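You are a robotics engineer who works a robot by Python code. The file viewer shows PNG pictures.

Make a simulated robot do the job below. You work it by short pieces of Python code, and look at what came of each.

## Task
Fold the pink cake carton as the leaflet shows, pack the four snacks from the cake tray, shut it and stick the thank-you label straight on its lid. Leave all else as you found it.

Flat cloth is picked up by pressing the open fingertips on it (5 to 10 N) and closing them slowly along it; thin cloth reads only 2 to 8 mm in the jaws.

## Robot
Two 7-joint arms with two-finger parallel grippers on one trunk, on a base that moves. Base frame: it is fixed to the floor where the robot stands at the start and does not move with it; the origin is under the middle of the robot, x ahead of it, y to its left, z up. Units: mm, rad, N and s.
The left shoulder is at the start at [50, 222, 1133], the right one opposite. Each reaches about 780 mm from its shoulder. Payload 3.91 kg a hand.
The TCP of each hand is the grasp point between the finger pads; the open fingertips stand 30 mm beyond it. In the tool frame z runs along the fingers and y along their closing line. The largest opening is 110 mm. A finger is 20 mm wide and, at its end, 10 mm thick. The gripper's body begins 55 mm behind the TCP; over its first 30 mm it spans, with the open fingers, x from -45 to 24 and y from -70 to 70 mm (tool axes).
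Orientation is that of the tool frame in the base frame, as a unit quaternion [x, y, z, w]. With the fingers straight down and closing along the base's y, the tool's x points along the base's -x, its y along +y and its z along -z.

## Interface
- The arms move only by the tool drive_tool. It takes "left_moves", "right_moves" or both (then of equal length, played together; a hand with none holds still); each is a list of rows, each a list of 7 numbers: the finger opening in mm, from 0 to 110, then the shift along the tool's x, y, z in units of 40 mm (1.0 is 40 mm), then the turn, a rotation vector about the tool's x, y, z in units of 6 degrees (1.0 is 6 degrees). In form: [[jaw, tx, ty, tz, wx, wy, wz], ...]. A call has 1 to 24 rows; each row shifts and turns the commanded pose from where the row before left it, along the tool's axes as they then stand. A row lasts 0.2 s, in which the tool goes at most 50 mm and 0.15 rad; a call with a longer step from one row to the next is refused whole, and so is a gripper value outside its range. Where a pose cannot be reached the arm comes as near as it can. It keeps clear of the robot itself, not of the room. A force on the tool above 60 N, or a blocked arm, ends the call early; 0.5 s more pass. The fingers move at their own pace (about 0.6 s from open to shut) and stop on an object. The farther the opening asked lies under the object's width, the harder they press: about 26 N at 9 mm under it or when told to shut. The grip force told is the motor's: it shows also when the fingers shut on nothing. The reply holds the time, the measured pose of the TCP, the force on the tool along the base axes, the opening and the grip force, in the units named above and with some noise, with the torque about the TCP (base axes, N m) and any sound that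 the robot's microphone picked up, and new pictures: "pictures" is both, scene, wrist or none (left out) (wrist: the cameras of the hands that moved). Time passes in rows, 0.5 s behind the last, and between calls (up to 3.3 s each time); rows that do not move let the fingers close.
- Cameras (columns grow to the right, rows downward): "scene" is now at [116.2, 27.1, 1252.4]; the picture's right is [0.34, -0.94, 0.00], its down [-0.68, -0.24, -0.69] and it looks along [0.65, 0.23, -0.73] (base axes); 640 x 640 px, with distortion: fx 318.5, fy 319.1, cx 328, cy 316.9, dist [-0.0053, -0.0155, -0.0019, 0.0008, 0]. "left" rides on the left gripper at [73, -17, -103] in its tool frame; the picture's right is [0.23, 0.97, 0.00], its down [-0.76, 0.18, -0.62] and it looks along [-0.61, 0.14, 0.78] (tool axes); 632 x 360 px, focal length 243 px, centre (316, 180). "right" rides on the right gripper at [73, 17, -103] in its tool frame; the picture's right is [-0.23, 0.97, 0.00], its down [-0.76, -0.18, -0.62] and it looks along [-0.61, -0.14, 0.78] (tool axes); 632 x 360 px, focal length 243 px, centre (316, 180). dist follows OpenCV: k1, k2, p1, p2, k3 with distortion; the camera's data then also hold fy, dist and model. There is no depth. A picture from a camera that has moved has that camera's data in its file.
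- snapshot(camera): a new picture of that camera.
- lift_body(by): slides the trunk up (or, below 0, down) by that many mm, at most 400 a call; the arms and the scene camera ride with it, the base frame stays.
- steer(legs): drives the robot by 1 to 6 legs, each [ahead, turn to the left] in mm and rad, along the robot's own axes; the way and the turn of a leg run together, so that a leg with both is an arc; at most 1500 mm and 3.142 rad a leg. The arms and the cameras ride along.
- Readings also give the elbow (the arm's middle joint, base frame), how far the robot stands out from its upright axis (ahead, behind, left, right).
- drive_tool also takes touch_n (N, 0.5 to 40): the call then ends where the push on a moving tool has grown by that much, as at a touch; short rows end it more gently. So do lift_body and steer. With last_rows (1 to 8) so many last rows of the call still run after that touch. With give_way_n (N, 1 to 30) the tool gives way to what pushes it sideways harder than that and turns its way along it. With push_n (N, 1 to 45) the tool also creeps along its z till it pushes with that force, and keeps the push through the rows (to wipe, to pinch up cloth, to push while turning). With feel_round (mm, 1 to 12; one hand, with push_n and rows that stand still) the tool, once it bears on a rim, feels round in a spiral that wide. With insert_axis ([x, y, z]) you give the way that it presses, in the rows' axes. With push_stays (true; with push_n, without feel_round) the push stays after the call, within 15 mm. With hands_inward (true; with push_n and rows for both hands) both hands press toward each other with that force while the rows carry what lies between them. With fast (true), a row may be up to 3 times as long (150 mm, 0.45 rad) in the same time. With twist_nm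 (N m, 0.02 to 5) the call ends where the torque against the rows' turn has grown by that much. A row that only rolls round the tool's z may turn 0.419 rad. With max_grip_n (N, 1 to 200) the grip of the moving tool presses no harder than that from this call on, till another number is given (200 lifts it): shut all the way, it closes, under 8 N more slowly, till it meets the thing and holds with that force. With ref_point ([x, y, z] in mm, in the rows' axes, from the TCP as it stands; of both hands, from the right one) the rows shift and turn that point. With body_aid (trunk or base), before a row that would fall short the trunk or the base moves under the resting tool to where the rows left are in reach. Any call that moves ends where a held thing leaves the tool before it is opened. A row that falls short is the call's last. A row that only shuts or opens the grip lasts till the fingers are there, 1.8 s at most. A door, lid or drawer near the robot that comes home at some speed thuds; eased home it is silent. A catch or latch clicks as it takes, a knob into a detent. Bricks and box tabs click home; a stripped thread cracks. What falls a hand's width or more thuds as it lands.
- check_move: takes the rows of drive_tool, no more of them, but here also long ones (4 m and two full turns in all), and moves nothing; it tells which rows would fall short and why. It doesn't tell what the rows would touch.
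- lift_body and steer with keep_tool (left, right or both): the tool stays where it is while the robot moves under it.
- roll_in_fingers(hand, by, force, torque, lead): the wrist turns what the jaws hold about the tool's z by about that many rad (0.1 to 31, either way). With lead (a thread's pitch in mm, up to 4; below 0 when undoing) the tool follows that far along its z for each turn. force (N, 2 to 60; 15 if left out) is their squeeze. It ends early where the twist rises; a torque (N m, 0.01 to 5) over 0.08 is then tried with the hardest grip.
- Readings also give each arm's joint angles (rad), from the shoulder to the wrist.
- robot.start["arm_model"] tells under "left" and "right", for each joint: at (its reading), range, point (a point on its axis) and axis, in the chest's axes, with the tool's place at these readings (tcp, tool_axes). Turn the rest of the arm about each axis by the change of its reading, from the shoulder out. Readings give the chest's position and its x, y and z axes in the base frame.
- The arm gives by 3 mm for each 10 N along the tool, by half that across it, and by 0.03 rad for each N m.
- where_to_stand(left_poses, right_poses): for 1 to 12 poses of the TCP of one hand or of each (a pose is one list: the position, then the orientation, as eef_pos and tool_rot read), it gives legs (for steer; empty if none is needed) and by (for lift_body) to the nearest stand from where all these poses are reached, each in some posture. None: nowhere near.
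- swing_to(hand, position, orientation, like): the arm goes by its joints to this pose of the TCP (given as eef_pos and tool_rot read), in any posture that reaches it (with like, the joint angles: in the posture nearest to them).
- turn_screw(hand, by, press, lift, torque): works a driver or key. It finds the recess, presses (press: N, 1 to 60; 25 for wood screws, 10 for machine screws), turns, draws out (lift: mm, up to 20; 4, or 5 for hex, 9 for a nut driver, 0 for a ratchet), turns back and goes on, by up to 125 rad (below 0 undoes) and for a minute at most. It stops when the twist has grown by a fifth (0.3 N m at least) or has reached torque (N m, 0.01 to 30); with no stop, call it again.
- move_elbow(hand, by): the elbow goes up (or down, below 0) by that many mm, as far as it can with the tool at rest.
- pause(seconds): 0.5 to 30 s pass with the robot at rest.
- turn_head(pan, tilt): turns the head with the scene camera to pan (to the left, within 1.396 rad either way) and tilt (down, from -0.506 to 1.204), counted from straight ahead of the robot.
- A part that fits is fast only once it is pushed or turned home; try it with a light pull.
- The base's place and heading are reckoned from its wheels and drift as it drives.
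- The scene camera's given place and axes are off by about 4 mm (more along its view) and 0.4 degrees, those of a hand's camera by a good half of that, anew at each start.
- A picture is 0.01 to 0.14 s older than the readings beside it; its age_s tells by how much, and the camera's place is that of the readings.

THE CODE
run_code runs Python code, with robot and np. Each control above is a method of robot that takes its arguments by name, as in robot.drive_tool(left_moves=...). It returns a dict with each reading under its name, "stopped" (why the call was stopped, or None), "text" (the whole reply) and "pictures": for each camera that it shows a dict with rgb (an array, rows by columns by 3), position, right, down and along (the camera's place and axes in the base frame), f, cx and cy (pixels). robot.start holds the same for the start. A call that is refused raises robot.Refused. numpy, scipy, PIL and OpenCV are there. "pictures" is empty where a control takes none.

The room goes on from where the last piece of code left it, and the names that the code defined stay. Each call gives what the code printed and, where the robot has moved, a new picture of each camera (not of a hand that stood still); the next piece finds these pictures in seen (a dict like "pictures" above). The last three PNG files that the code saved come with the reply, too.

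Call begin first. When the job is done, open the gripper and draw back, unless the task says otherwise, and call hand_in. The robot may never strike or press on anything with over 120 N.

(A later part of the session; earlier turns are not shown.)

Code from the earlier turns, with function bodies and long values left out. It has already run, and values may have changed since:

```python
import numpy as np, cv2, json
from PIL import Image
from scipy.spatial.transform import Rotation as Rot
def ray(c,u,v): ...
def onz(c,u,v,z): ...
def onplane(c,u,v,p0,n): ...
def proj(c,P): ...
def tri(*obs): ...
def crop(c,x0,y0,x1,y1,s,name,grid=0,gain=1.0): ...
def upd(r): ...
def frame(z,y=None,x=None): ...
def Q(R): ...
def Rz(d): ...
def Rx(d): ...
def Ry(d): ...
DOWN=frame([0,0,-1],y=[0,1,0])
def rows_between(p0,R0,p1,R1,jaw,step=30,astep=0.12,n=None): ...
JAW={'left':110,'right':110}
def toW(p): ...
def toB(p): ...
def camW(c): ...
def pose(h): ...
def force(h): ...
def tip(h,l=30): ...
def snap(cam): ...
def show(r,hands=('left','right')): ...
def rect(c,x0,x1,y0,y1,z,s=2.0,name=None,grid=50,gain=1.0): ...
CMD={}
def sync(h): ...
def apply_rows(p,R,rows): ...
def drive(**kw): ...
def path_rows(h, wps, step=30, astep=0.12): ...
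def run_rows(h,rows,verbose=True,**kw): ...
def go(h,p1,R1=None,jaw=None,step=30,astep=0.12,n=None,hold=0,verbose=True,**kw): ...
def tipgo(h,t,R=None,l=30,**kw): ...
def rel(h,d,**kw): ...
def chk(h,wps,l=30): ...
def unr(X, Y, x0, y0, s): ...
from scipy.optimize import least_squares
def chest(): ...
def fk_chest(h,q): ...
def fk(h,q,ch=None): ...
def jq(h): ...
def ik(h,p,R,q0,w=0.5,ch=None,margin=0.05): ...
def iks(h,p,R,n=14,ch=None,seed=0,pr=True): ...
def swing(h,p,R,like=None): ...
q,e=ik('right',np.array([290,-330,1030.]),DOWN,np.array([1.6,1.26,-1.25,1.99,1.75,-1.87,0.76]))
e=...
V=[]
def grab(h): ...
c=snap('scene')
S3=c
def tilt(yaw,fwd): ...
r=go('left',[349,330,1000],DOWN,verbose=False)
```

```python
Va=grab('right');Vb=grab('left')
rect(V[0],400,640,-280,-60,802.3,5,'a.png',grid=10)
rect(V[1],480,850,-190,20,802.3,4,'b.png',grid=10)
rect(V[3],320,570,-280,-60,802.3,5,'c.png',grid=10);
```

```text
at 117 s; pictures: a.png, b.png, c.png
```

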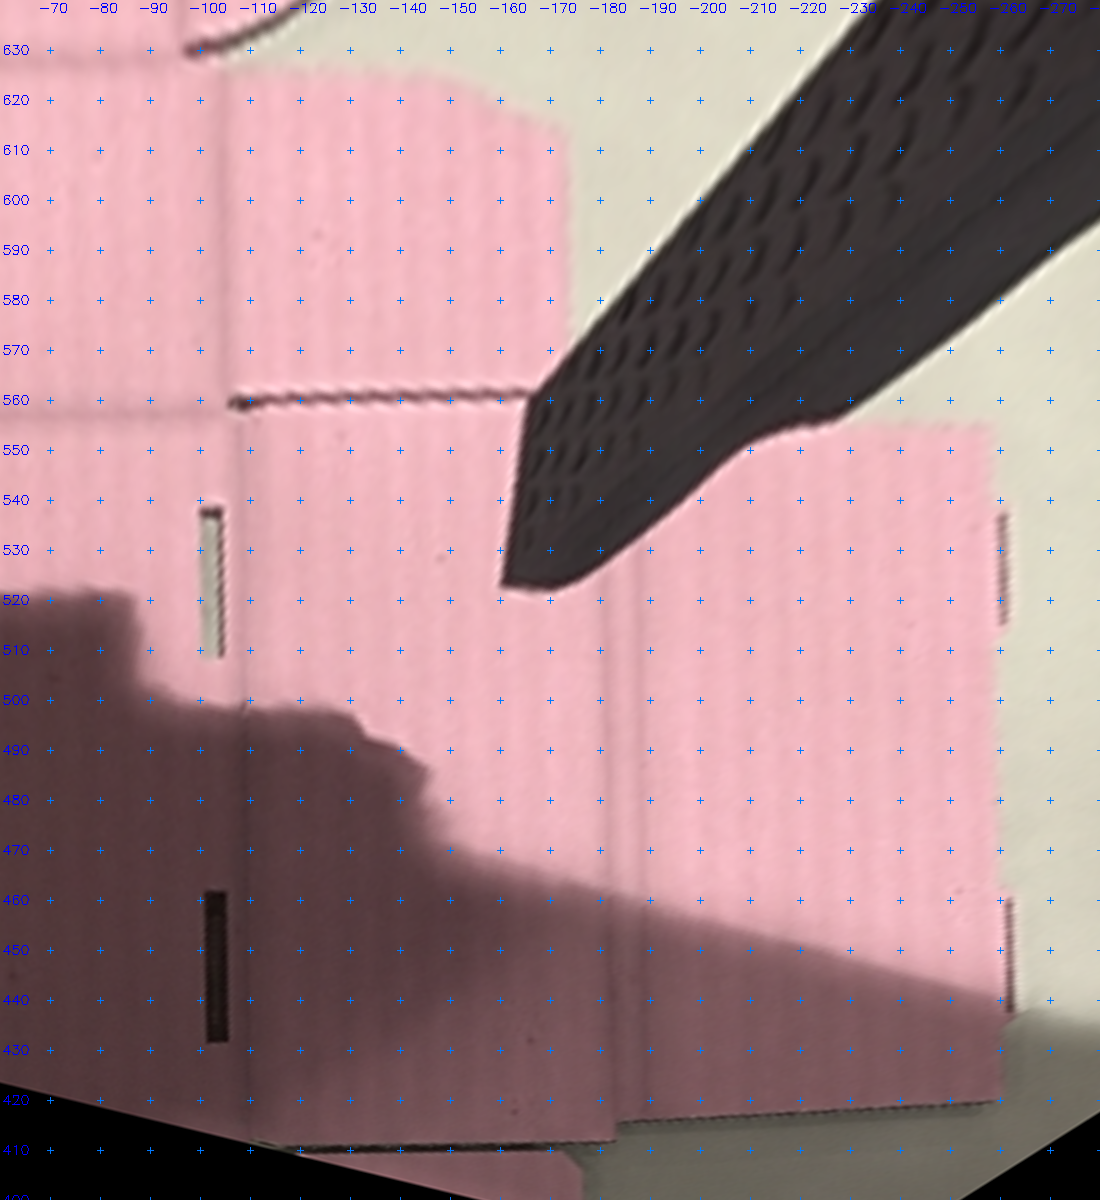

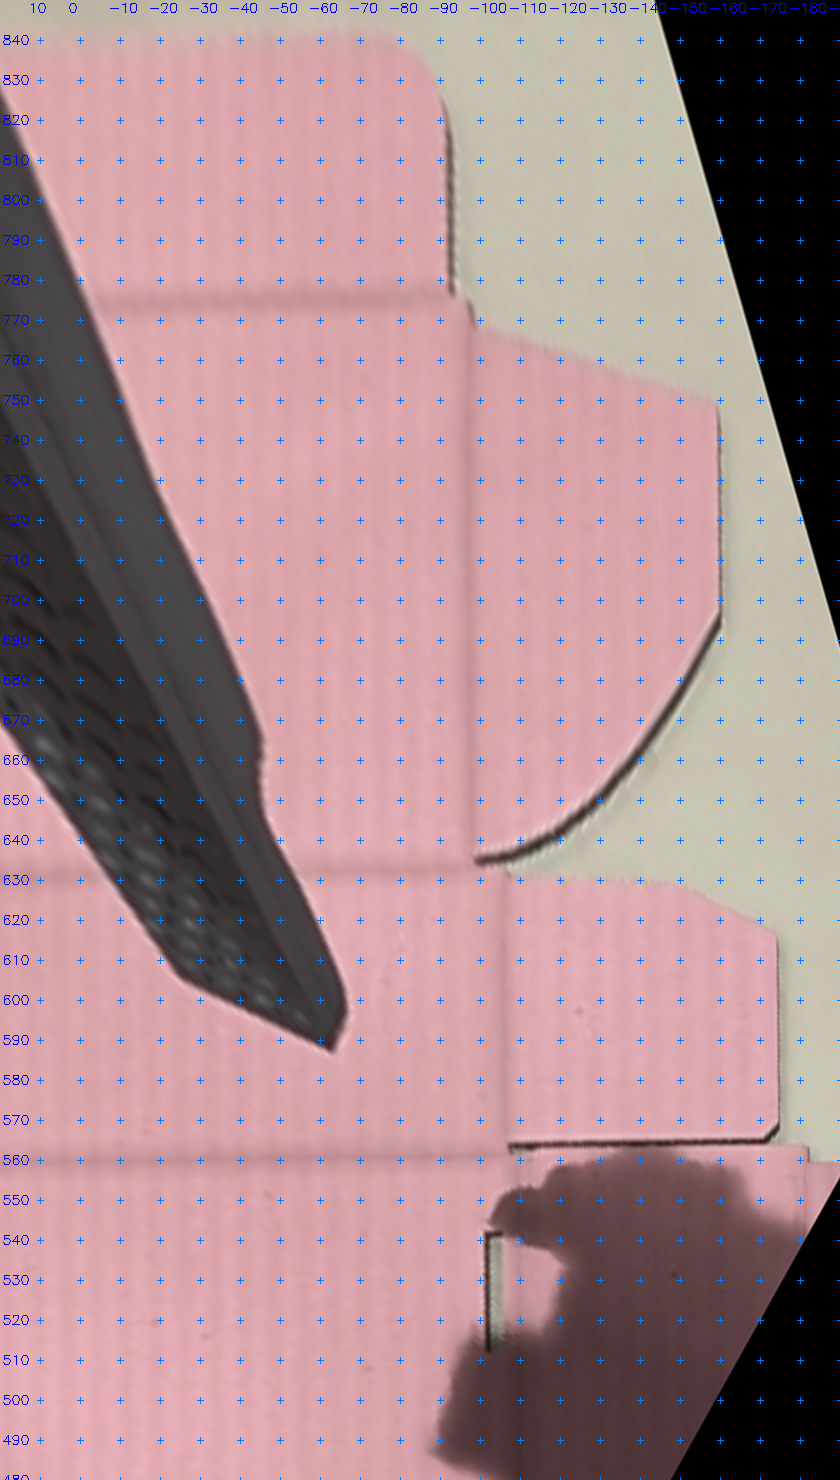

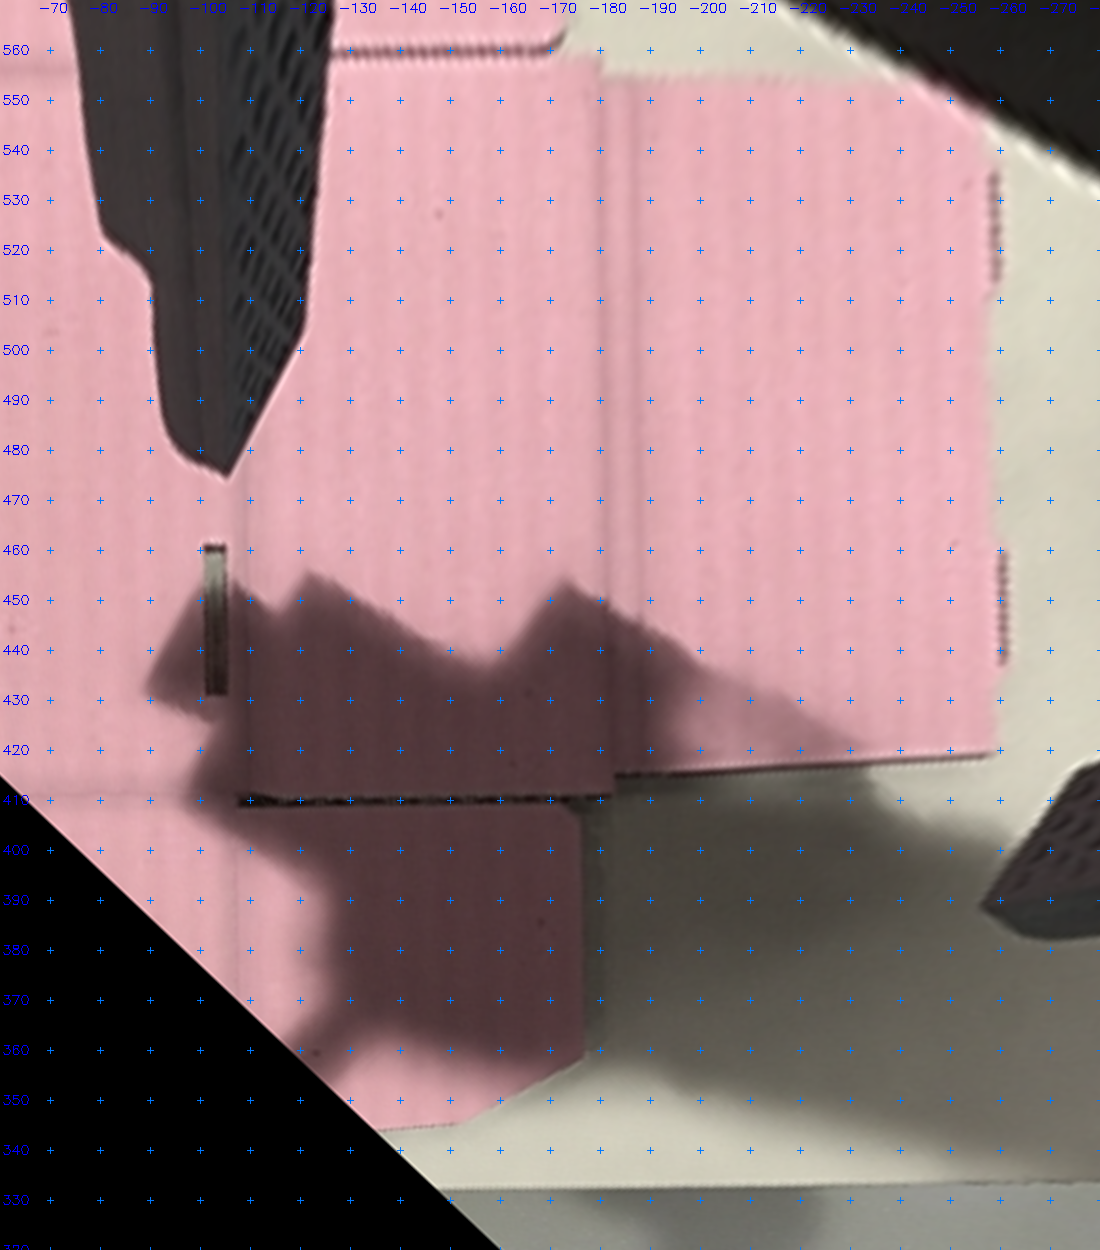

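```python
from scipy.ndimage import map_coordinates
HALF=np.array([(-145.5,11),(-145.5,108),(-144,108),(-141,152),(-128.5,177),(-79,177),(-74.5,180),(-74.5,183.5),(-70,183.5),(-67.5,261),(67.5,261),(70,183.5),(74.5,183.5),(74.5,180),(79,177),(128.5,177),(141,152),(144,108),(148,101.5),(152,118),(163,133),(183,150),(208,164),(261,164),(281,101.5),(290,98),(335,98),(354,78),(354,0),
  (23.5,102.5),(53.5,102.5),(53.5,107),(23.5,107),(-53.5,102.5),(-23.5,102.5),(-23.5,107),(-53.5,107)],float)
EDG=[(0,1),(2,3),(3,4),(4,5),(8,9),(9,10),(10,11),(14,15),(15,16),(16,17),(20,21),(21,22),(22,23),(23,24),(25,26),(27,28),(30,29),(31,30),(32,31),(29,32),(34,33),(35,34),(36,35),(33,36)]
def corr(c,d):
    c=dict(c);M=np.stack([c['right'],c['down'],c['along']],1)
    c['position']=c['position']+M@d[:3];M=M@Rot.from_rotvec(d[3:]).as_matrix()
    c['right'],c['down'],c['along']=M.T;return c
def projf(c,P):
    P=np.atleast_2d(P)-c['position'];d=P@c['along'];x=P@c['right']/d;y=P@c['down']/d
    if 'dist' in c:
        k1,k2,p1,p2,k3=c['dist'];r2=x*x+y*y;f=1+k1*r2+k2*r2*r2
        x,y=x*f+2*p1*x*y+p2*(r2+2*x*x),y*f+p1*(r2+2*y*y)+2*p2*x*y
    return np.stack([x*c['f']+c['cx'],y*c.get('fy',c['f'])+c['cy']],1)
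samples=[]
for sgn in(1,-1):
    for i,j in EDG:
        L=np.linalg.norm(HALF[i]-HALF[j]);n=max(1,int(L/6))
        for t in (np.arange(n)+.5)/n:
            if (i,j)==(9,10) and 22<abs(-67.5+135*t)<55: continue
            if L>15 and (t*L<3 or (1-t)*L<3): continue
            samples.append((i,j,t,sgn))
SI=np.array([s[0] for s in samples]);SJ=np.array([s[1] for s in samples]);STt=np.array([s[2] for s in samples]);SG=np.array([s[3] for s in samples])
def unpack(x):
    return x[:3],dict(left=x[3:9],right=x[9:15],scene=x[15:21]),HALF+x[22:].reshape(-1,2),x[21]
def spts(x):
    ps,dc,H,z=unpack(x)
    P=H[SI]*(1-STt[:,None])+H[SJ]*STt[:,None];T=H[SJ]-H[SI];T/=np.linalg.norm(T,axis=1)[:,None]
    N=np.stack([-T[:,1],T[:,0]],1)
    for A in(P,T,N): A[:,1]*=SG
    Rr=Rz(np.degrees(ps[2]))[:2,:2];f=lambda A:np.c_[A@Rr.T,np.zeros(len(A))]
    return f(P)+[ps[0],ps[1],z],f(T),f(N)
views=V+[S3]
for c in views:
    a=c['rgb'].astype(float);c['pk']=a[...,0]-a[...,1]
def measure(x,rad):
    P,T,N=spts(x);dc=unpack(x)[1];obs=[]
    for c0 in views:
        c=corr(c0,dc[c0['cam']]);u=projf(c,P);t=projf(c,P+T)-u;nn=projf(c,P+N)-u
        n=np.stack([-t[:,1],t[:,0]],1);n/=np.linalg.norm(n,axis=1)[:,None];n*=np.sign((n*nn).sum(1))[:,None]
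        s=np.arange(-rad-3,rad+3.01,.25);H,Wd=c['pk'].shape;ids=[];uu=[];ns=[]
        for k in range(len(P)):
            if not(10<u[k,0]<Wd-10 and 10<u[k,1]<H-10) or (P[k]-c['position'])@c['along']<20: continue
            q=u[k]+s[:,None]*n[k];v=map_coordinates(c['pk'],[q[:,1],q[:,0]],order=1)
            vin=np.median(v[:10])
            if vin<25: continue
            b=np.where(v<0.5*vin+2)[0]
            if len(b)==0 or b[0]<10 or b[0]>len(s)-10 or v[b[0]:b[0]+10].min()>0.3*vin: continue
            i=b[0];ss=s[i-1]+.25*(v[i-1]-.5*vin-2)/(v[i-1]-v[i])
            ids.append(k);uu.append(u[k]+ss*n[k]);ns.append(n[k])
        obs.append((np.array(ids,int),np.array(uu).reshape(-1,2),np.array(ns).reshape(-1,2)))
    return obs
def res(x,obs):
    P,T,N=spts(x);dc=unpack(x)[1];out=[]
    for c0,(ids,uu,ns) in zip(views,obs):
        out.append(((projf(corr(c0,dc[c0['cam']]),P[ids])-uu)*ns).sum(1)/0.6)
    pr=np.r_[x[3:15]/np.tile([1.5]*3+[.003]*3,2),x[15:21]/([3,3,5]+[.006]*3),(x[21]-802.3)/.3,x[22:]/1.0]
    return np.r_[np.concatenate(out),pr]
x=np.r_[483.5,1.5,0.012,np.zeros(18),802.3,np.zeros(HALF.size)]
x[15:18]=0
for rad in(6,4,3,2):
    obs=measure(x,rad);s=least_squares(res,x,args=(obs,),loss='soft_l1',x_scale='jac');x=s.x
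    print(rad,[len(o[0]) for o in obs],np.median(abs(s.fun))*.6)
np.set_printoptions(precision=3)
ps,DC,H,z=unpack(x);print(ps,DC,z);np.set_printoptions(precision=1);print(H.round(1).tolist())
```

```text
6 [91, 100, 109, 75, 96, 168, 102, 71, 77, 82, 263] 0.21870866738162048
4 [96, 118, 111, 76, 90, 177, 107, 80, 76, 84, 262] 0.20077224743290364
3 [96, 117, 109, 69, 88, 173, 106, 79, 74, 80, 263] 0.19017170844094472
2 [96, 117, 108, 66, 86, 168, 107, 78, 76, 81, 265] 0.1829244217572871
[486.885   4.631   0.012] {'left': array([ 3.12 , -0.671,  1.099, -0.   ,  0.001,  0.001]), 'right': array([ 1.184,  2.965, -2.664, -0.003,  0.004,  0.003]), 'scene': array([ 2.899, -8.667, -0.612, -0.004, -0.003, -0.007])} 804.2560451980007
[[-146.4, 11.0], [-146.4, 108.0], [-144.9, 108.0], [-141.6, 154.4], [-128.7, 179.6], [-79.0, 179.3], [-74.5, 180.0], [-74.5, 183.5], [-72.1, 183.5], [-68.4, 263.7], [67.9, 263.2], [70.9, 183.5], [74.5, 183.5], [74.5, 180.0], [79.0, 179.2], [128.6, 179.3], [141.4, 153.8], [144.6, 108.0], [148.0, 101.5], [152.0, 118.0], [163.3, 132.7], [183.1, 149.6], [209.2, 165.4], [261.6, 165.8], [284.4, 101.9], [290.0, 97.7], [335.0, 97.5], [357.0, 78.0], [357.1, 0.0], [23.2, 108.7], [53.6, 108.5], [53.6, 104.3], [23.2, 104.2], [-54.4, 108.5], [-23.8, 108.9], [-23.8, 104.3], [-54.4, 104.3]]
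at 117 s; pictures: none, as the robot has not moved
```

```python
m=SI>=29
SI[m],SJ[m]=SJ[m].copy(),SI[m].copy()
x=np.r_[486,3.5,0.012,np.zeros(12),x[15:21],802.3,np.zeros(HALF.size)]
def res(x,obs):
    P,T,N=spts(x);dc=unpack(x)[1];out=[]
    for c0,(ids,uu,ns) in zip(views,obs):
        out.append(((projf(corr(c0,dc[c0['cam']]),P[ids])-uu)*ns).sum(1)/1.0)
    pr=np.r_[x[3:15]/np.tile([1.5]*3+[.003]*3,2),x[15:21]/([3,3,5]+[.006]*3),(x[21]-802.5)/.1,x[22:]/1.5]
    return np.r_[np.concatenate(out),pr]
for rad in(5,4,3,2):
    obs=measure(x,rad);s=least_squares(res,x,args=(obs,),loss='soft_l1',x_scale='jac');x=s.x
    print(rad,[len(o[0]) for o in obs],np.median(abs(s.fun)))
np.set_printoptions(precision=3)
ps,DC,H,z=unpack(x);print(ps,DC,z);np.set_printoptions(precision=1);print(H.round(1).tolist())
for h,c in(('right',Va),('left',Vb)):
    p_,R_=c['tool'];pts=np.array([[10,55,30],[-10,55,30],[10,-55,30],[-10,-55,30]])@R_.T+p_
    a=crop(c,180,80,460,200,5,'a.png')
    for cc,col in((c,(255,0,0)),(corr(c,DC[h]),(0,255,0))):
        for u in projf(cc,pts): cv2.drawMarker(a,(int((u[0]-180+.5)*5),int((u[1]-80+.5)*5)),col,cv2.MARKER_CROSS,11,1)
    Image.fromarray(a).save(h+'.png')
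```

```text
5 [92, 110, 110, 69, 79, 165, 100, 81, 74, 86, 265] 0.22590068761253
4 [96, 118, 111, 75, 90, 177, 107, 80, 74, 84, 262] 0.21044883484079566
3 [96, 117, 109, 70, 87, 173, 106, 79, 74, 80, 262] 0.20981447381744311
2 [96, 118, 108, 67, 86, 168, 106, 77, 76, 79, 265] 0.19879053400033125
[486.931   4.599   0.012] {'left': array([ 3.287, -2.012,  1.82 , -0.   ,  0.001,  0.001]), 'right': array([ 1.089,  1.504, -1.938, -0.004,  0.004,  0.003]), 'scene': array([ 2.445, -6.639,  0.533, -0.002, -0.003, -0.007])} 802.5447048932339
[[-146.5, 11.0], [-146.5, 108.0], [-145.2, 108.1], [-142.0, 154.1], [-129.1, 179.5], [-79.0, 179.3], [-74.5, 180.0], [-74.5, 183.5], [-72.3, 183.6], [-68.7, 263.8], [67.7, 263.3], [70.8, 183.5], [74.5, 183.5], [74.5, 180.0], [79.0, 179.3], [128.8, 179.4], [141.6, 153.8], [144.8, 108.1], [148.0, 101.5], [152.0, 118.0], [163.4, 132.6], [183.1, 149.6], [209.3, 165.5], [261.9, 165.9], [284.7, 102.0], [290.0, 97.8], [335.0, 97.6], [357.6, 78.0], [357.5, 0.0], [23.2, 104.2], [53.7, 104.1], [53.7, 108.5], [23.2, 108.7], [-54.4, 104.2], [-23.9, 104.0], [-23.9, 108.7], [-54.4, 108.4]]
at 117 s; pictures: right.png, a.png, left.png
```

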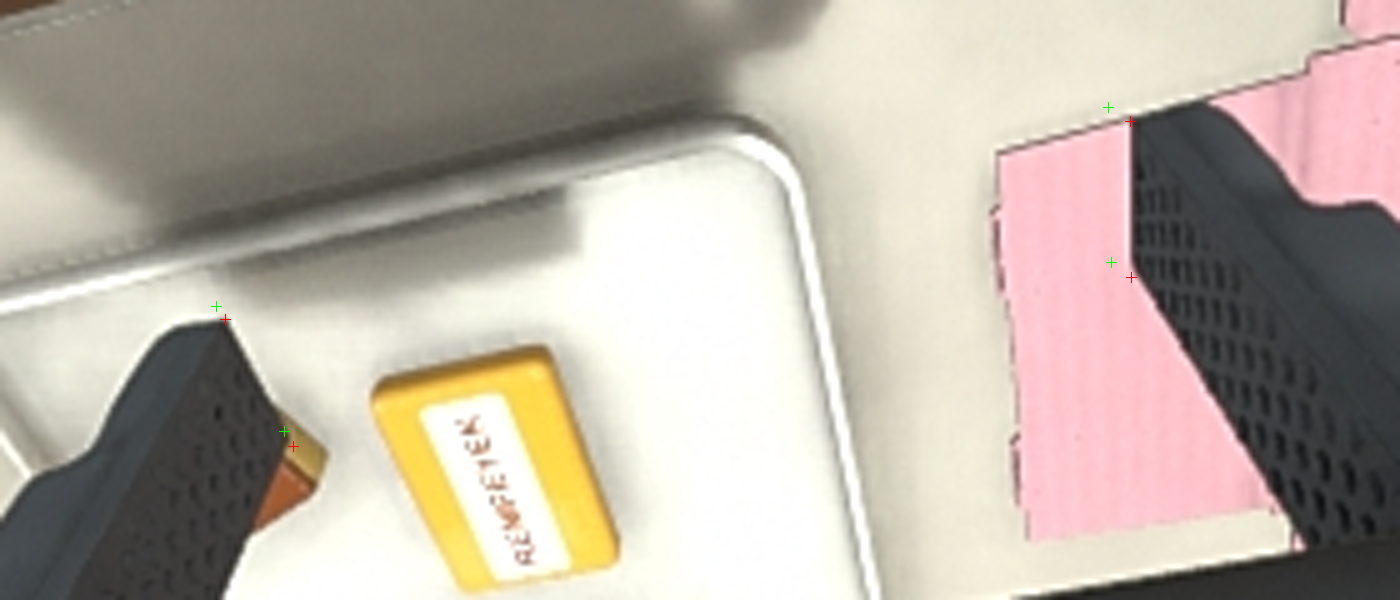

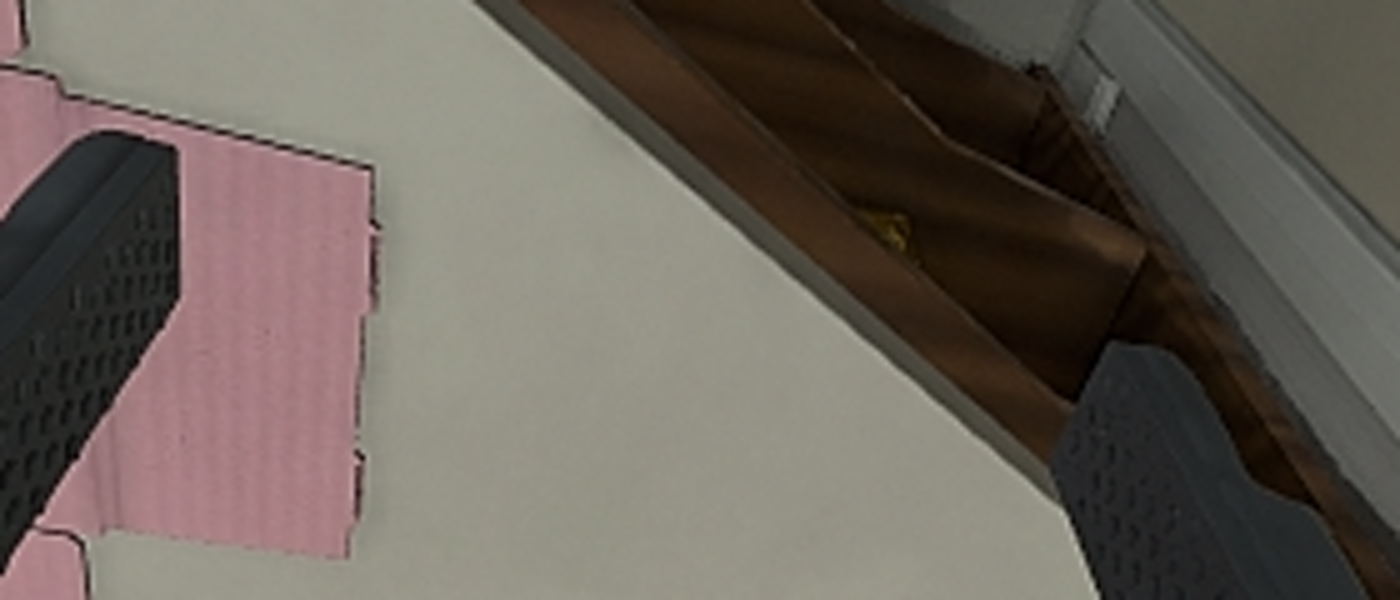

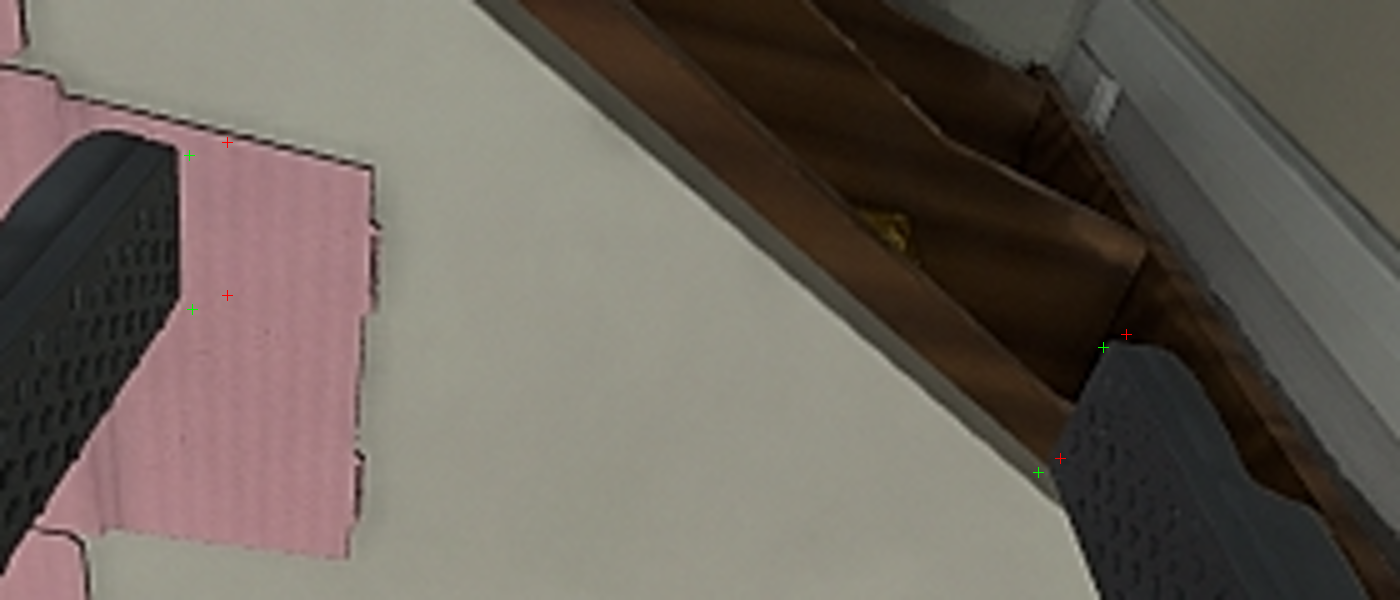

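```python
cv=lambda X,Y:[(X+.5)/5-.5+180,(Y+.5)/5-.5+80]
FT={'right':np.array([cv(1133,118),cv(1133,271),cv(225,318),cv(291,442)]),'left':np.array([cv(1115,342),cv(1052,468),cv(178,148),cv(181,298)])}
def ftres(dc):
    out=[]
    for h,c in(('right',Va),('left',Vb)):
        p_,R_=c['tool'];pts=np.array([[10,55,30],[-10,55,30],[10,-55,30],[-10,-55,30]])@R_.T+p_
        out.append((projf(corr(c,dc[h]),pts)-FT[h]).ravel())
    return np.concatenate(out)
res0=res
def res2(x,obs): return np.r_[res0(x,obs),np.tile(ftres(unpack(x)[1])/1.0,30)]
for rad in(3,2):
    obs=measure(x,rad);s=least_squares(res2,x,args=(obs,),loss='soft_l1',x_scale='jac');x=s.x
    print(rad,np.median(abs(s.fun)))
np.set_printoptions(precision=3)
ps,DC,H,z=unpack(x);print(ps,DC,z);np.set_printoptions(precision=1);print(ftres(DC));print(H.round(1).tolist())
def snap(cam):
    c=corr(camW(robot.snapshot(camera=cam)['pictures'][cam]),DC[cam]); c['cam']=cam; return c
S4=snap('scene'); rect(S4,320,660,-290,290,802.5,2.5,'a.png',grid=20);
```

```text
3 0.3885132332729504
2 0.39573370594326734
[487.357   3.84    0.009] {'left': array([ 3.508, -1.082,  4.74 ,  0.005, -0.002,  0.002]), 'right': array([-1.091, -0.307, -0.331, -0.006,  0.006,  0.004]), 'scene': array([ 2.297, -7.911,  1.913, -0.005, -0.001, -0.005])} 801.4303850582794
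[-0.8 -0.4 -0.6  0.2  0.  -0.3  0.5  0.1 -0.4 -0.  -1.1  0.4  0.4 -0.4  0.7  1.3]
[[-145.8, 11.0], [-146.1, 108.0], [-145.3, 108.1], [-142.2, 154.5], [-129.1, 180.3], [-79.0, 179.8], [-74.5, 180.0], [-74.5, 183.5], [-72.4, 183.6], [-68.8, 263.8], [67.1, 263.1], [70.5, 183.5], [74.5, 183.5], [74.5, 180.0], [79.0, 178.4], [128.6, 178.4], [141.8, 152.3], [144.4, 108.0], [148.0, 101.5], [152.0, 118.0], [163.7, 132.2], [183.3, 149.2], [208.7, 164.5], [261.1, 164.9], [283.5, 102.0], [290.0, 97.4], [335.0, 97.0], [356.3, 78.0], [355.9, -0.0], [22.9, 103.7], [54.2, 103.6], [54.2, 107.8], [22.9, 108.4], [-53.7, 105.1], [-23.9, 104.4], [-23.9, 109.6], [-53.7, 109.2]]
at 117 s; pictures: a.png
```

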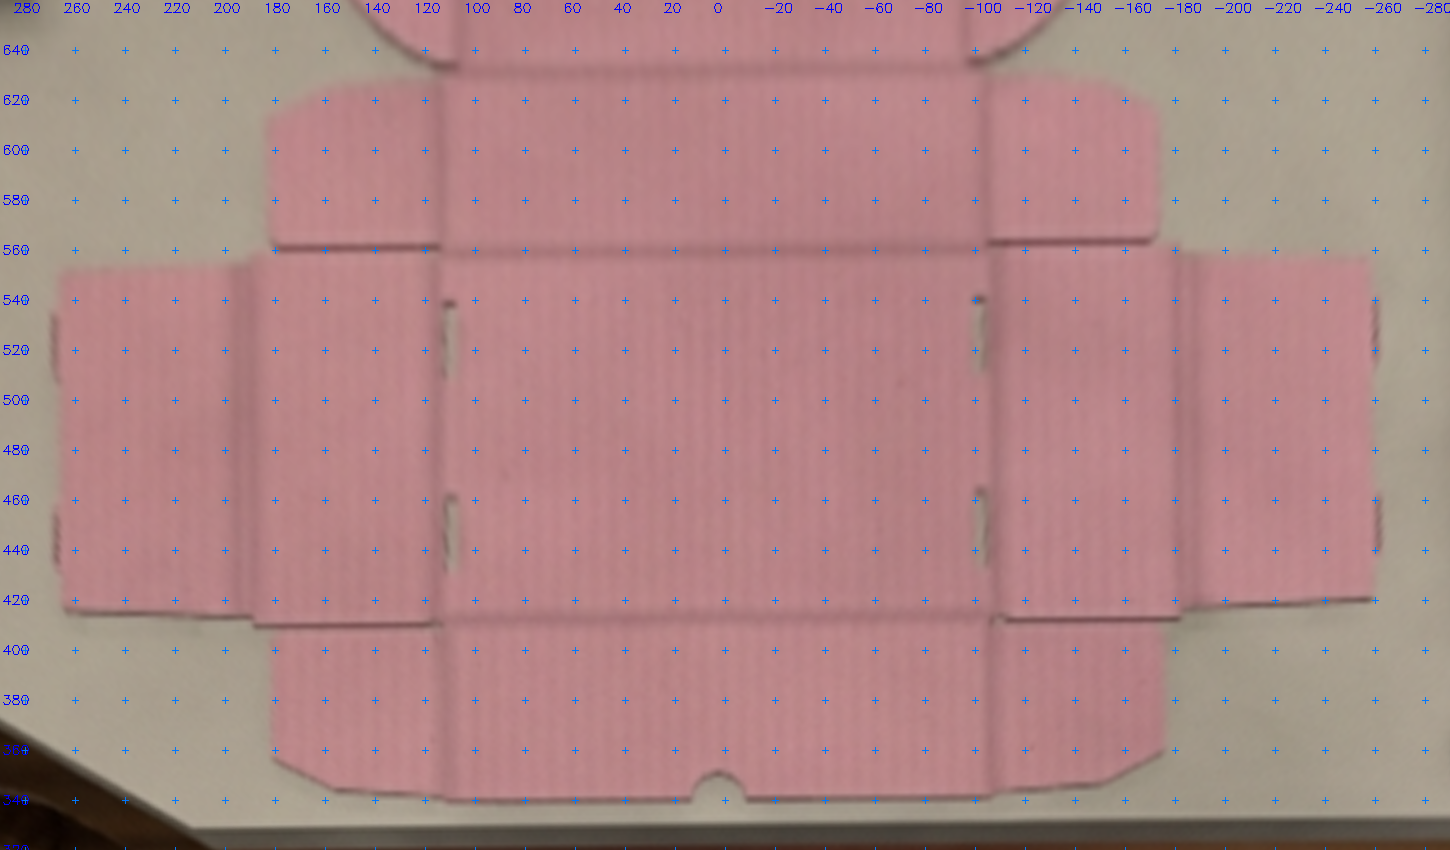

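```python
CP=dict(x=487.3,y=3.8,yaw=0.5)
ANG=dict(f=0,b=0,fl=0,fr=0,bl=0,br=0,l=0,r=0,ls=0,rs=0,li=0,ri=0,lid=0,t=0,dl=0,dr=0)
def Hm(p0,axis,deg):
    R=Rot.from_rotvec(np.array(axis,float)*np.radians(deg)).as_matrix();T=np.eye(4);T[:3,:3]=R;p0=np.array([*p0,0.]);T[:3,3]=p0-R@p0;return T
def Tc(cp=None):
    cp=cp or CP;T=np.eye(4);T[:3,:3]=Rz(cp['yaw'])@Rx(cp.get('roll',0))@Ry(cp.get('pitch',0));T[:3,3]=[cp['x'],cp['y'],801.3+cp.get('dz',0)];return T
def panels(A=None,cp=None):
    A=A or ANG;T0=Tc(cp);P={}
    P['base']=(T0,[(-73.3,-111.5),(-73.3,111.5),(73.3,111.5),(73.3,-111.5)])
    Tf=T0@Hm((-73.3,0),[0,1,0],A['f']);P['f']=(Tf,[(-73.3,-109.5),(-146,-109.5),(-146,-11),(-138,-8),(-135,0),(-138,8),(-146,11),(-146,109.5),(-73.3,109.5)])
    Tb=T0@Hm((73.3,0),[0,-1,0],A['b']);P['b']=(Tb,[(73.3,-109.5),(145.5,-109.5),(145.5,109.5),(73.3,109.5)])
    Tl=Tb@Hm((145.5,0),[0,-1,0],A['lid']);P['lid']=(Tl,[(145.5,-102),(289,-102),(289,102),(145.5,102)])
    P['t']=(Tl@Hm((289,0),[0,-1,0],A['t']),[(289,-97.5),(335,-97.5),(350,-92),(356,-78),(356,78),(350,92),(335,97.5),(289,97.5)])
    for s,n in((1,'l'),(-1,'r')):
        m=lambda L:[(a,s*b) for a,b in L]
        ear=[(76,109.5),(76,175),(79,179),(129,179),(142,153.5),(145,109.5)]
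        P['f'+n]=(Tf@Hm((0,s*109.5),[s,0,0],A['f'+n]),m([(-a,b) for a,b in ear]))
        P['b'+n]=(Tb@Hm((0,s*109.5),[s,0,0],A['b'+n]),m(ear))
        Ts=T0@Hm((0,s*111.5),[s,0,0],A[n]);P[n]=(Ts,m([(-74.5,111.5),(-74.5,185),(74.5,185),(74.5,111.5)]))
        Tp=Ts@Hm((0,s*185),[s,0,0],A[n+'s']);P[n+'s']=(Tp,m([(-71,185),(-71,191.5),(71,191.5),(71,185)]))
        P[n+'i']=(Tp@Hm((0,s*191.5),[s,0,0],A[n+'i']),m([(-71,191.5),(-68,263),(-51,263),(-50,265.5),(-27,265.5),(-26,263),(26,263),(27,265.5),(50,265.5),(51,263),(68,263),(71,191.5)]))
        P['d'+n]=(Tl@Hm((0,s*102),[s,0,0],A['d'+n]),m([(148,102),(152,118),(163.5,132.5),(183,149.5),(209,165),(261.5,165),(283.5,102)]))
        for k,sg in(('a',1),('b',-1)): P['slot'+n+k]=(T0,m([(sg*23.5,104.2),(sg*54,104.2),(sg*54,108.6),(sg*23.5,108.6)]))
    return P
def pw(name,a,b,n=0,A=None,cp=None): return (panels(A,cp)[name][0]@[a,b,n,1])[:3]
def cw(a,b,h=0): return (Tc()@[a,b,h-1.3,1])[:3]   # h: height over the table
def overlay(c,box,s,name,A=None,cp=None,only=None,flip=None,gain=1.0,extra=None,lines=True):
    x0,y0,x1,y1=box
    if flip is None: flip=c.get('cam','scene')!='scene'
    a=cv2.resize(np.clip(c['rgb'][y0:y1,x0:x1]*gain,0,255).astype(np.uint8),None,fx=s,fy=s,interpolation=cv2.INTER_CUBIC);a=np.ascontiguousarray(a)
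    if lines:
      for k,(T,poly) in panels(A,cp).items():
        if only and k not in only: continue
        Pw=np.array([(T@[p_[0],p_[1],0,1])[:3] for p_ in poly])
        for i in range(len(Pw)):
            seg=Pw[i]+np.linspace(0,1,8)[:,None]*(Pw[(i+1)%len(Pw)]-Pw[i]);seg=seg[(seg-c['position'])@c['along']>15]
            if len(seg)<2: continue
            u=(projf(c,seg)-[x0,y0]+.5)*s-.5
            cv2.polylines(a,[np.round(u*8).astype(np.int32)],False,(0,255,255),1,cv2.LINE_AA,3)
    if extra is not None:
        for u in (projf(c,np.array(extra,float))-[x0,y0]+.5)*s-.5: cv2.drawMarker(a,(int(u[0]),int(u[1])),(0,255,0),cv2.MARKER_CROSS,11,1)
    if flip: a=np.ascontiguousarray(a[::-1,::-1])
    LAST[name]=(c,box,s,flip,a.shape)
    Image.fromarray(a).save(name); return a
LAST={}
def px(name,X,Y):
    c,box,s,flip,sh=LAST[name]
    if flip: X,Y=sh[1]-1-X,sh[0]-1-Y
    return (c,(X+.5)/s-.5+box[0],(Y+.5)/s-.5+box[1])
def holdcall(h,n=12,rows=6): return run_rows(h,[[float(JAW[h]),0,0,0,0,0,0]]*rows,push_n=n,push_stays=True)
r=tipgo('left',[520,50,860],DOWN,jaw=70)
r=tipgo('left',[520,50,806],DOWN)
r=holdcall('left')
r=tipgo('right',[322,-70,860],DOWN,jaw=0)
r=tipgo('right',[324,-70,806],DOWN)
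overlay(snap('scene'),(150,200,500,450),4,'a.png');
```

```text
t=120.3 stopped=None
 left: p=[519.1  51.6 888.4] tip=[519.   51.6 858.4] z=[-0.0, 0.0, -1.0] y=[0.0, 1.0, 0.0] F=[ 0.8 -0.1  0.2] open=70.2 g=0.0
t=121.0 stopped=None
 left: p=[518.8  50.2 835.5] tip=[518.8  50.2 805.5] z=[-0.0, -0.0, -1.0] y=[0.0, 1.0, -0.0] F=[-0.1 -0.8  0.1] open=70.2 g=0.1
t=122.4 stopped=None
 left: p=[519.9  50.3 832.7] tip=[519.9  50.3 802.7] z=[0.0, -0.0, -1.0] y=[0.0, 1.0, -0.0] F=[-3.   1.5 12.1] open=70.3 g=0.3
t=124.9 stopped=None
 right: p=[323.2 -71.5 886.8] tip=[323.3 -71.6 856.8] z=[0.0, -0.0, -1.0] y=[-0.0, 1.0, -0.0] F=[-0.3 -0.2 -0.2] open=0.1 g=20.3
t=125.7 stopped=None
 right: p=[325.2 -70.8 834.1] tip=[325.2 -70.8 804.1] z=[0.0, -0.0, -1.0] y=[-0.0, 1.0, -0.0] F=[-0.   0.6  0.4] open=0.1 g=20.2
at 126 s; pictures: scene, right, left, a.png
```

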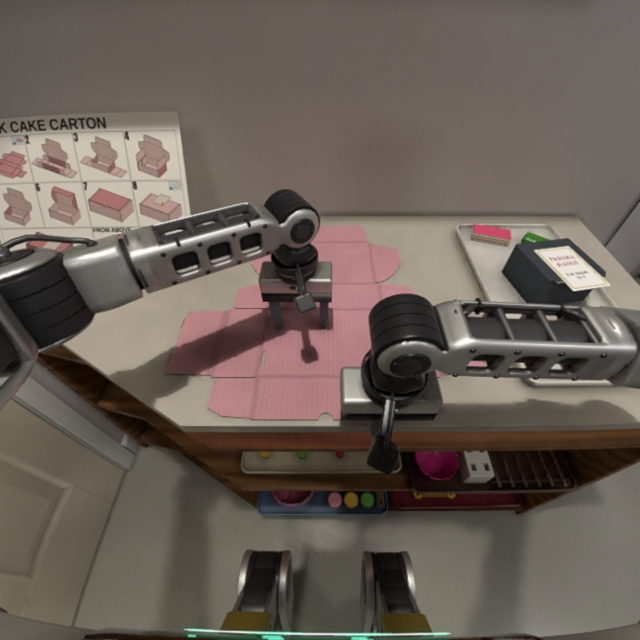

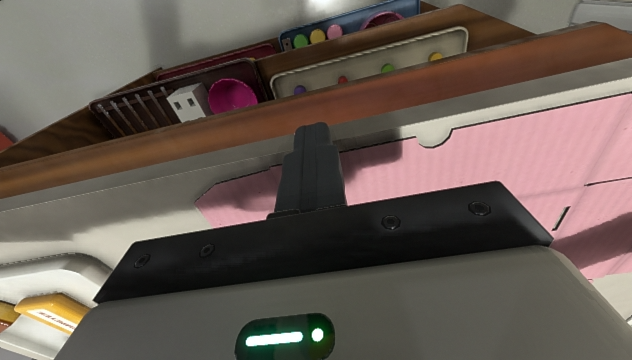

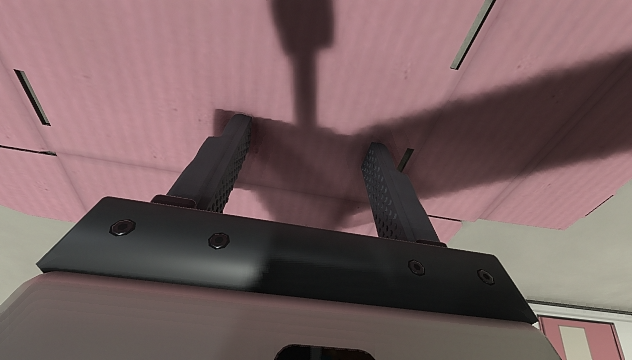

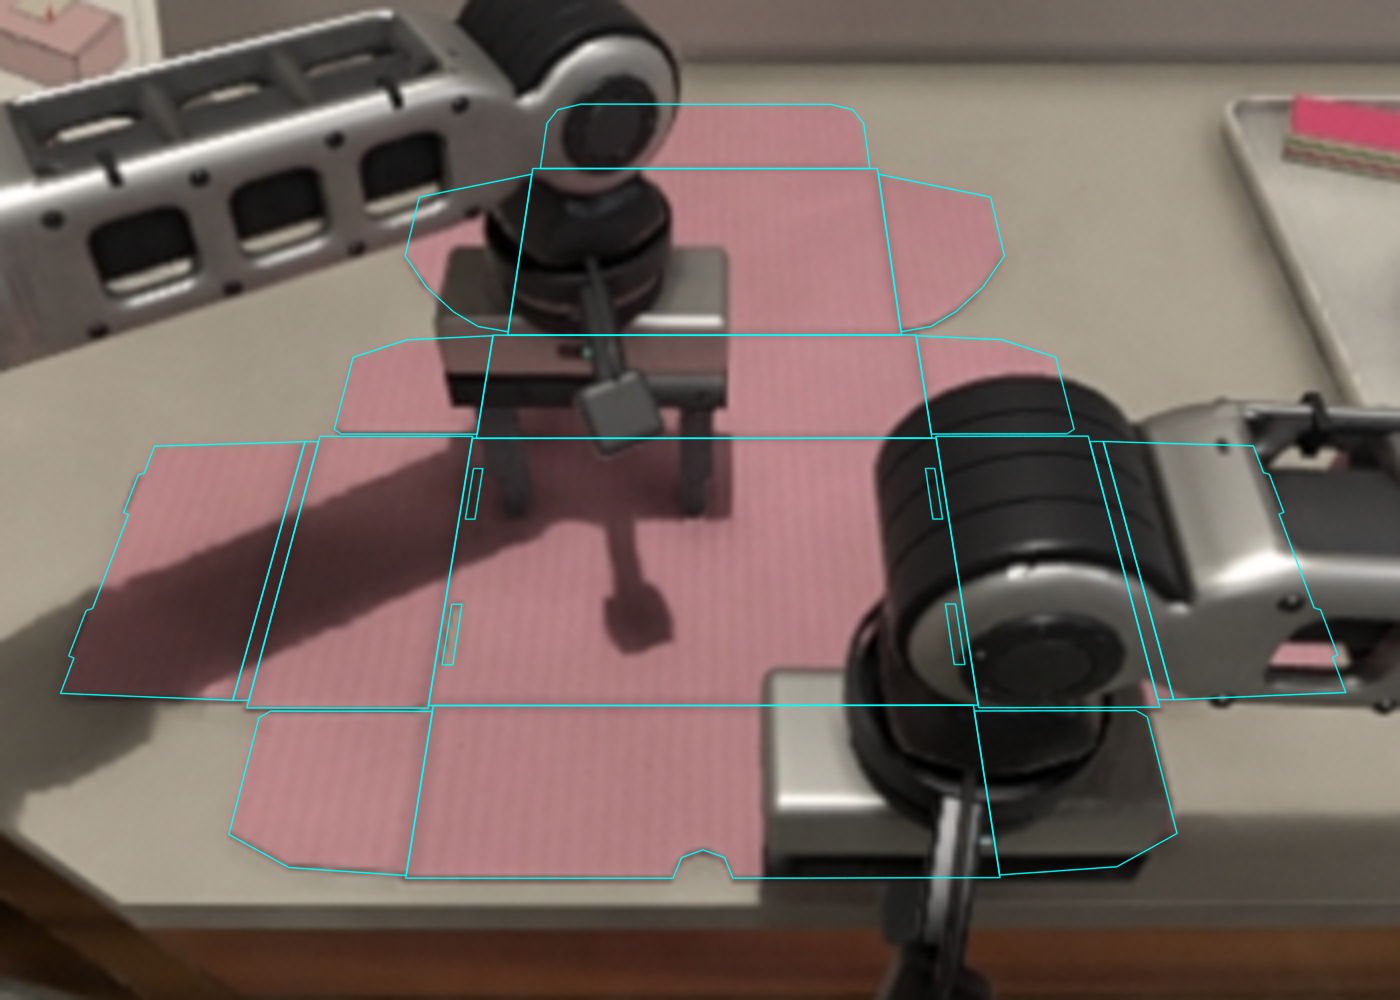

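```python
r=tipgo('right',[325,-70,797],DOWN,step=1.5,touch_n=2.5)
r=rel('right',[12,0,0],step=1.5,touch_n=4)
r=upd(robot.pause(seconds=0.6)); show(r)
overlay(snap('right'),(170,80,470,230),5,'a.png',lines=False);
```

```text
t=127.4 stopped=stopped in row 6 (right hand): the force on the tool changed by as much as was asked; the commanded pose now lies on the row's line, as far along as the tool got
 right: p=[323.5 -71.4 830.9] tip=[323.6 -71.4 800.9] z=[0.0, 0.0, -1.0] y=[-0.0, 1.0, 0.0] F=[ 0.9  0.7 -0.2] open=0.1 g=20.7
  >> stopped in row 6 (right hand): the force on the tool changed by as much as was asked; the commanded pose now lies on the row's line, as far along as the tool got
t=129.4 stopped=stopped in row 7 (right hand): the force on the tool changed by as much as was asked; the commanded pose now lies on the row's line, as far along as the tool got
 right: p=[330.8 -70.5 830.7] tip=[330.9 -70.5 800.7] z=[0.0, 0.0, -1.0] y=[-0.0, 1.0, 0.0] F=[-1.   0.6  0.2] open=0.1 g=19.7
  >> stopped in row 7 (right hand): the force on the tool changed by as much as was asked; the commanded pose now lies on the row's line, as far along as the tool got
t=130.0 stopped=None
 left: p=[520.1  50.2 832.7] tip=[520.3  50.2 802.7] z=[0.0, -0.0, -1.0] y=[0.0, 1.0, -0.0] F=[-1.9  1.8 11.8] open=70.2 g=0.3
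 right: p=[330.5 -70.7 830.6] tip=[330.6 -70.7 800.6] z=[0.0, 0.0, -1.0] y=[-0.0, 1.0, 0.0] F=[-0.1  0.8 -0.3] open=0.1 g=20.8
at 130 s; pictures: scene, right, a.png
```

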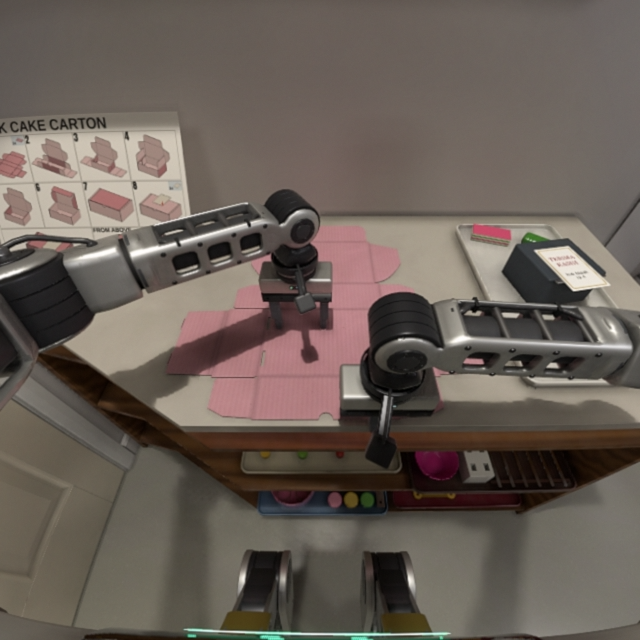

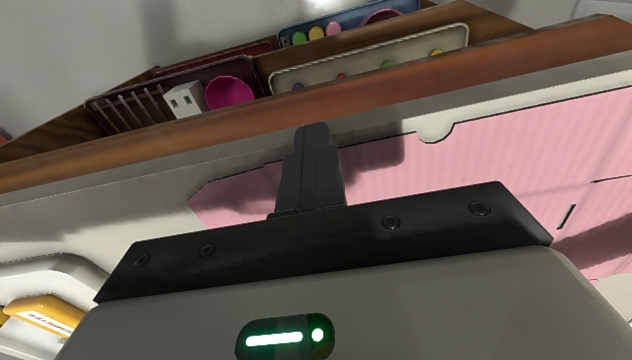

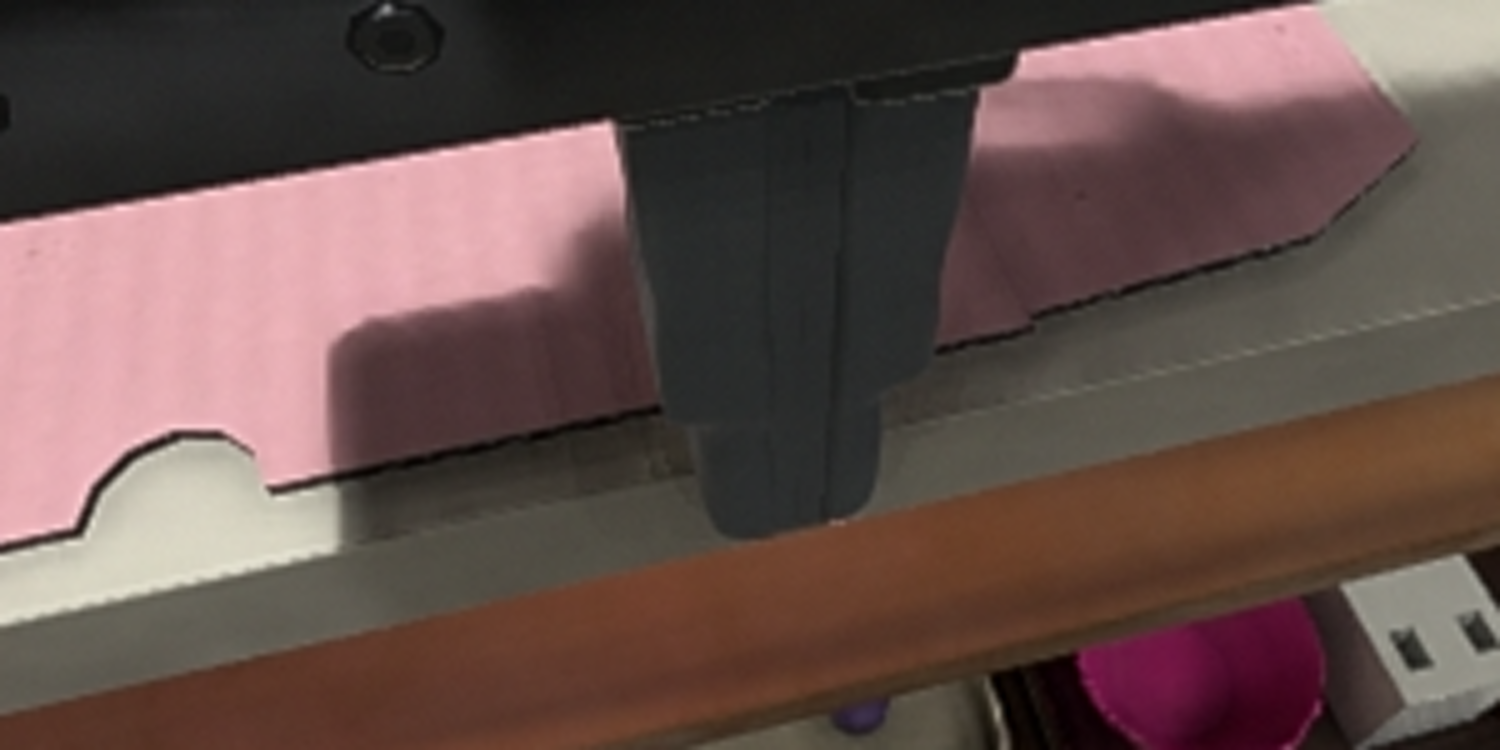

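```python
def tippath(h,pts,R=None,l=30,jaw=None,step=30,**kw):
    if jaw is None: jaw=JAW[h]
    wps=[]
    for t in pts:
        if isinstance(t,tuple) and len(t)>=2 and np.ndim(t[1])==2:
            RR=t[1];j=t[2] if len(t)>2 else jaw;t=t[0]
        else: RR=CMD[h][1] if R is None else R;j=jaw
        wps.append((np.array(t,float)-RR[:,2]*l,RR,j))
    return run_rows(h,path_rows(h,wps,step=step),**kw)
t0=tip('right')
pts=[t0+[0.7,0,0],t0+[1.3,0,0]]+[t0+[1.5+73*(1-np.cos(a)),0,73*np.sin(a)] for a in np.radians([2,4,7,10,13,16,19,22,25])]
r=tippath('right',pts)
r=upd(robot.pause(seconds=0.6)); show(r)
overlay(snap('right'),(100,50,530,250),3.5,'a.png',lines=False);
```

```text
t=132.6 stopped=None
 right: p=[339.2 -70.6 861.1] tip=[339.3 -70.5 831.1] z=[0.0, 0.0, -1.0] y=[-0.0, 1.0, 0.0] F=[ 0.1  0.3 -0.4] open=0.1 g=20.2
t=133.2 stopped=None
 left: p=[520.1  50.2 832.7] tip=[520.3  50.2 802.7] z=[0.0, -0.0, -1.0] y=[0.0, 1.0, -0.0] F=[-1.6  2.2 11. ] open=70.2 g=0.5
 right: p=[339.3 -70.8 861.2] tip=[339.4 -70.7 831.2] z=[0.0, 0.0, -1.0] y=[-0.0, 1.0, 0.0] F=[ 0.1 -0.1 -0.5] open=0.1 g=21.0
at 133 s; pictures: scene, right, a.png
```

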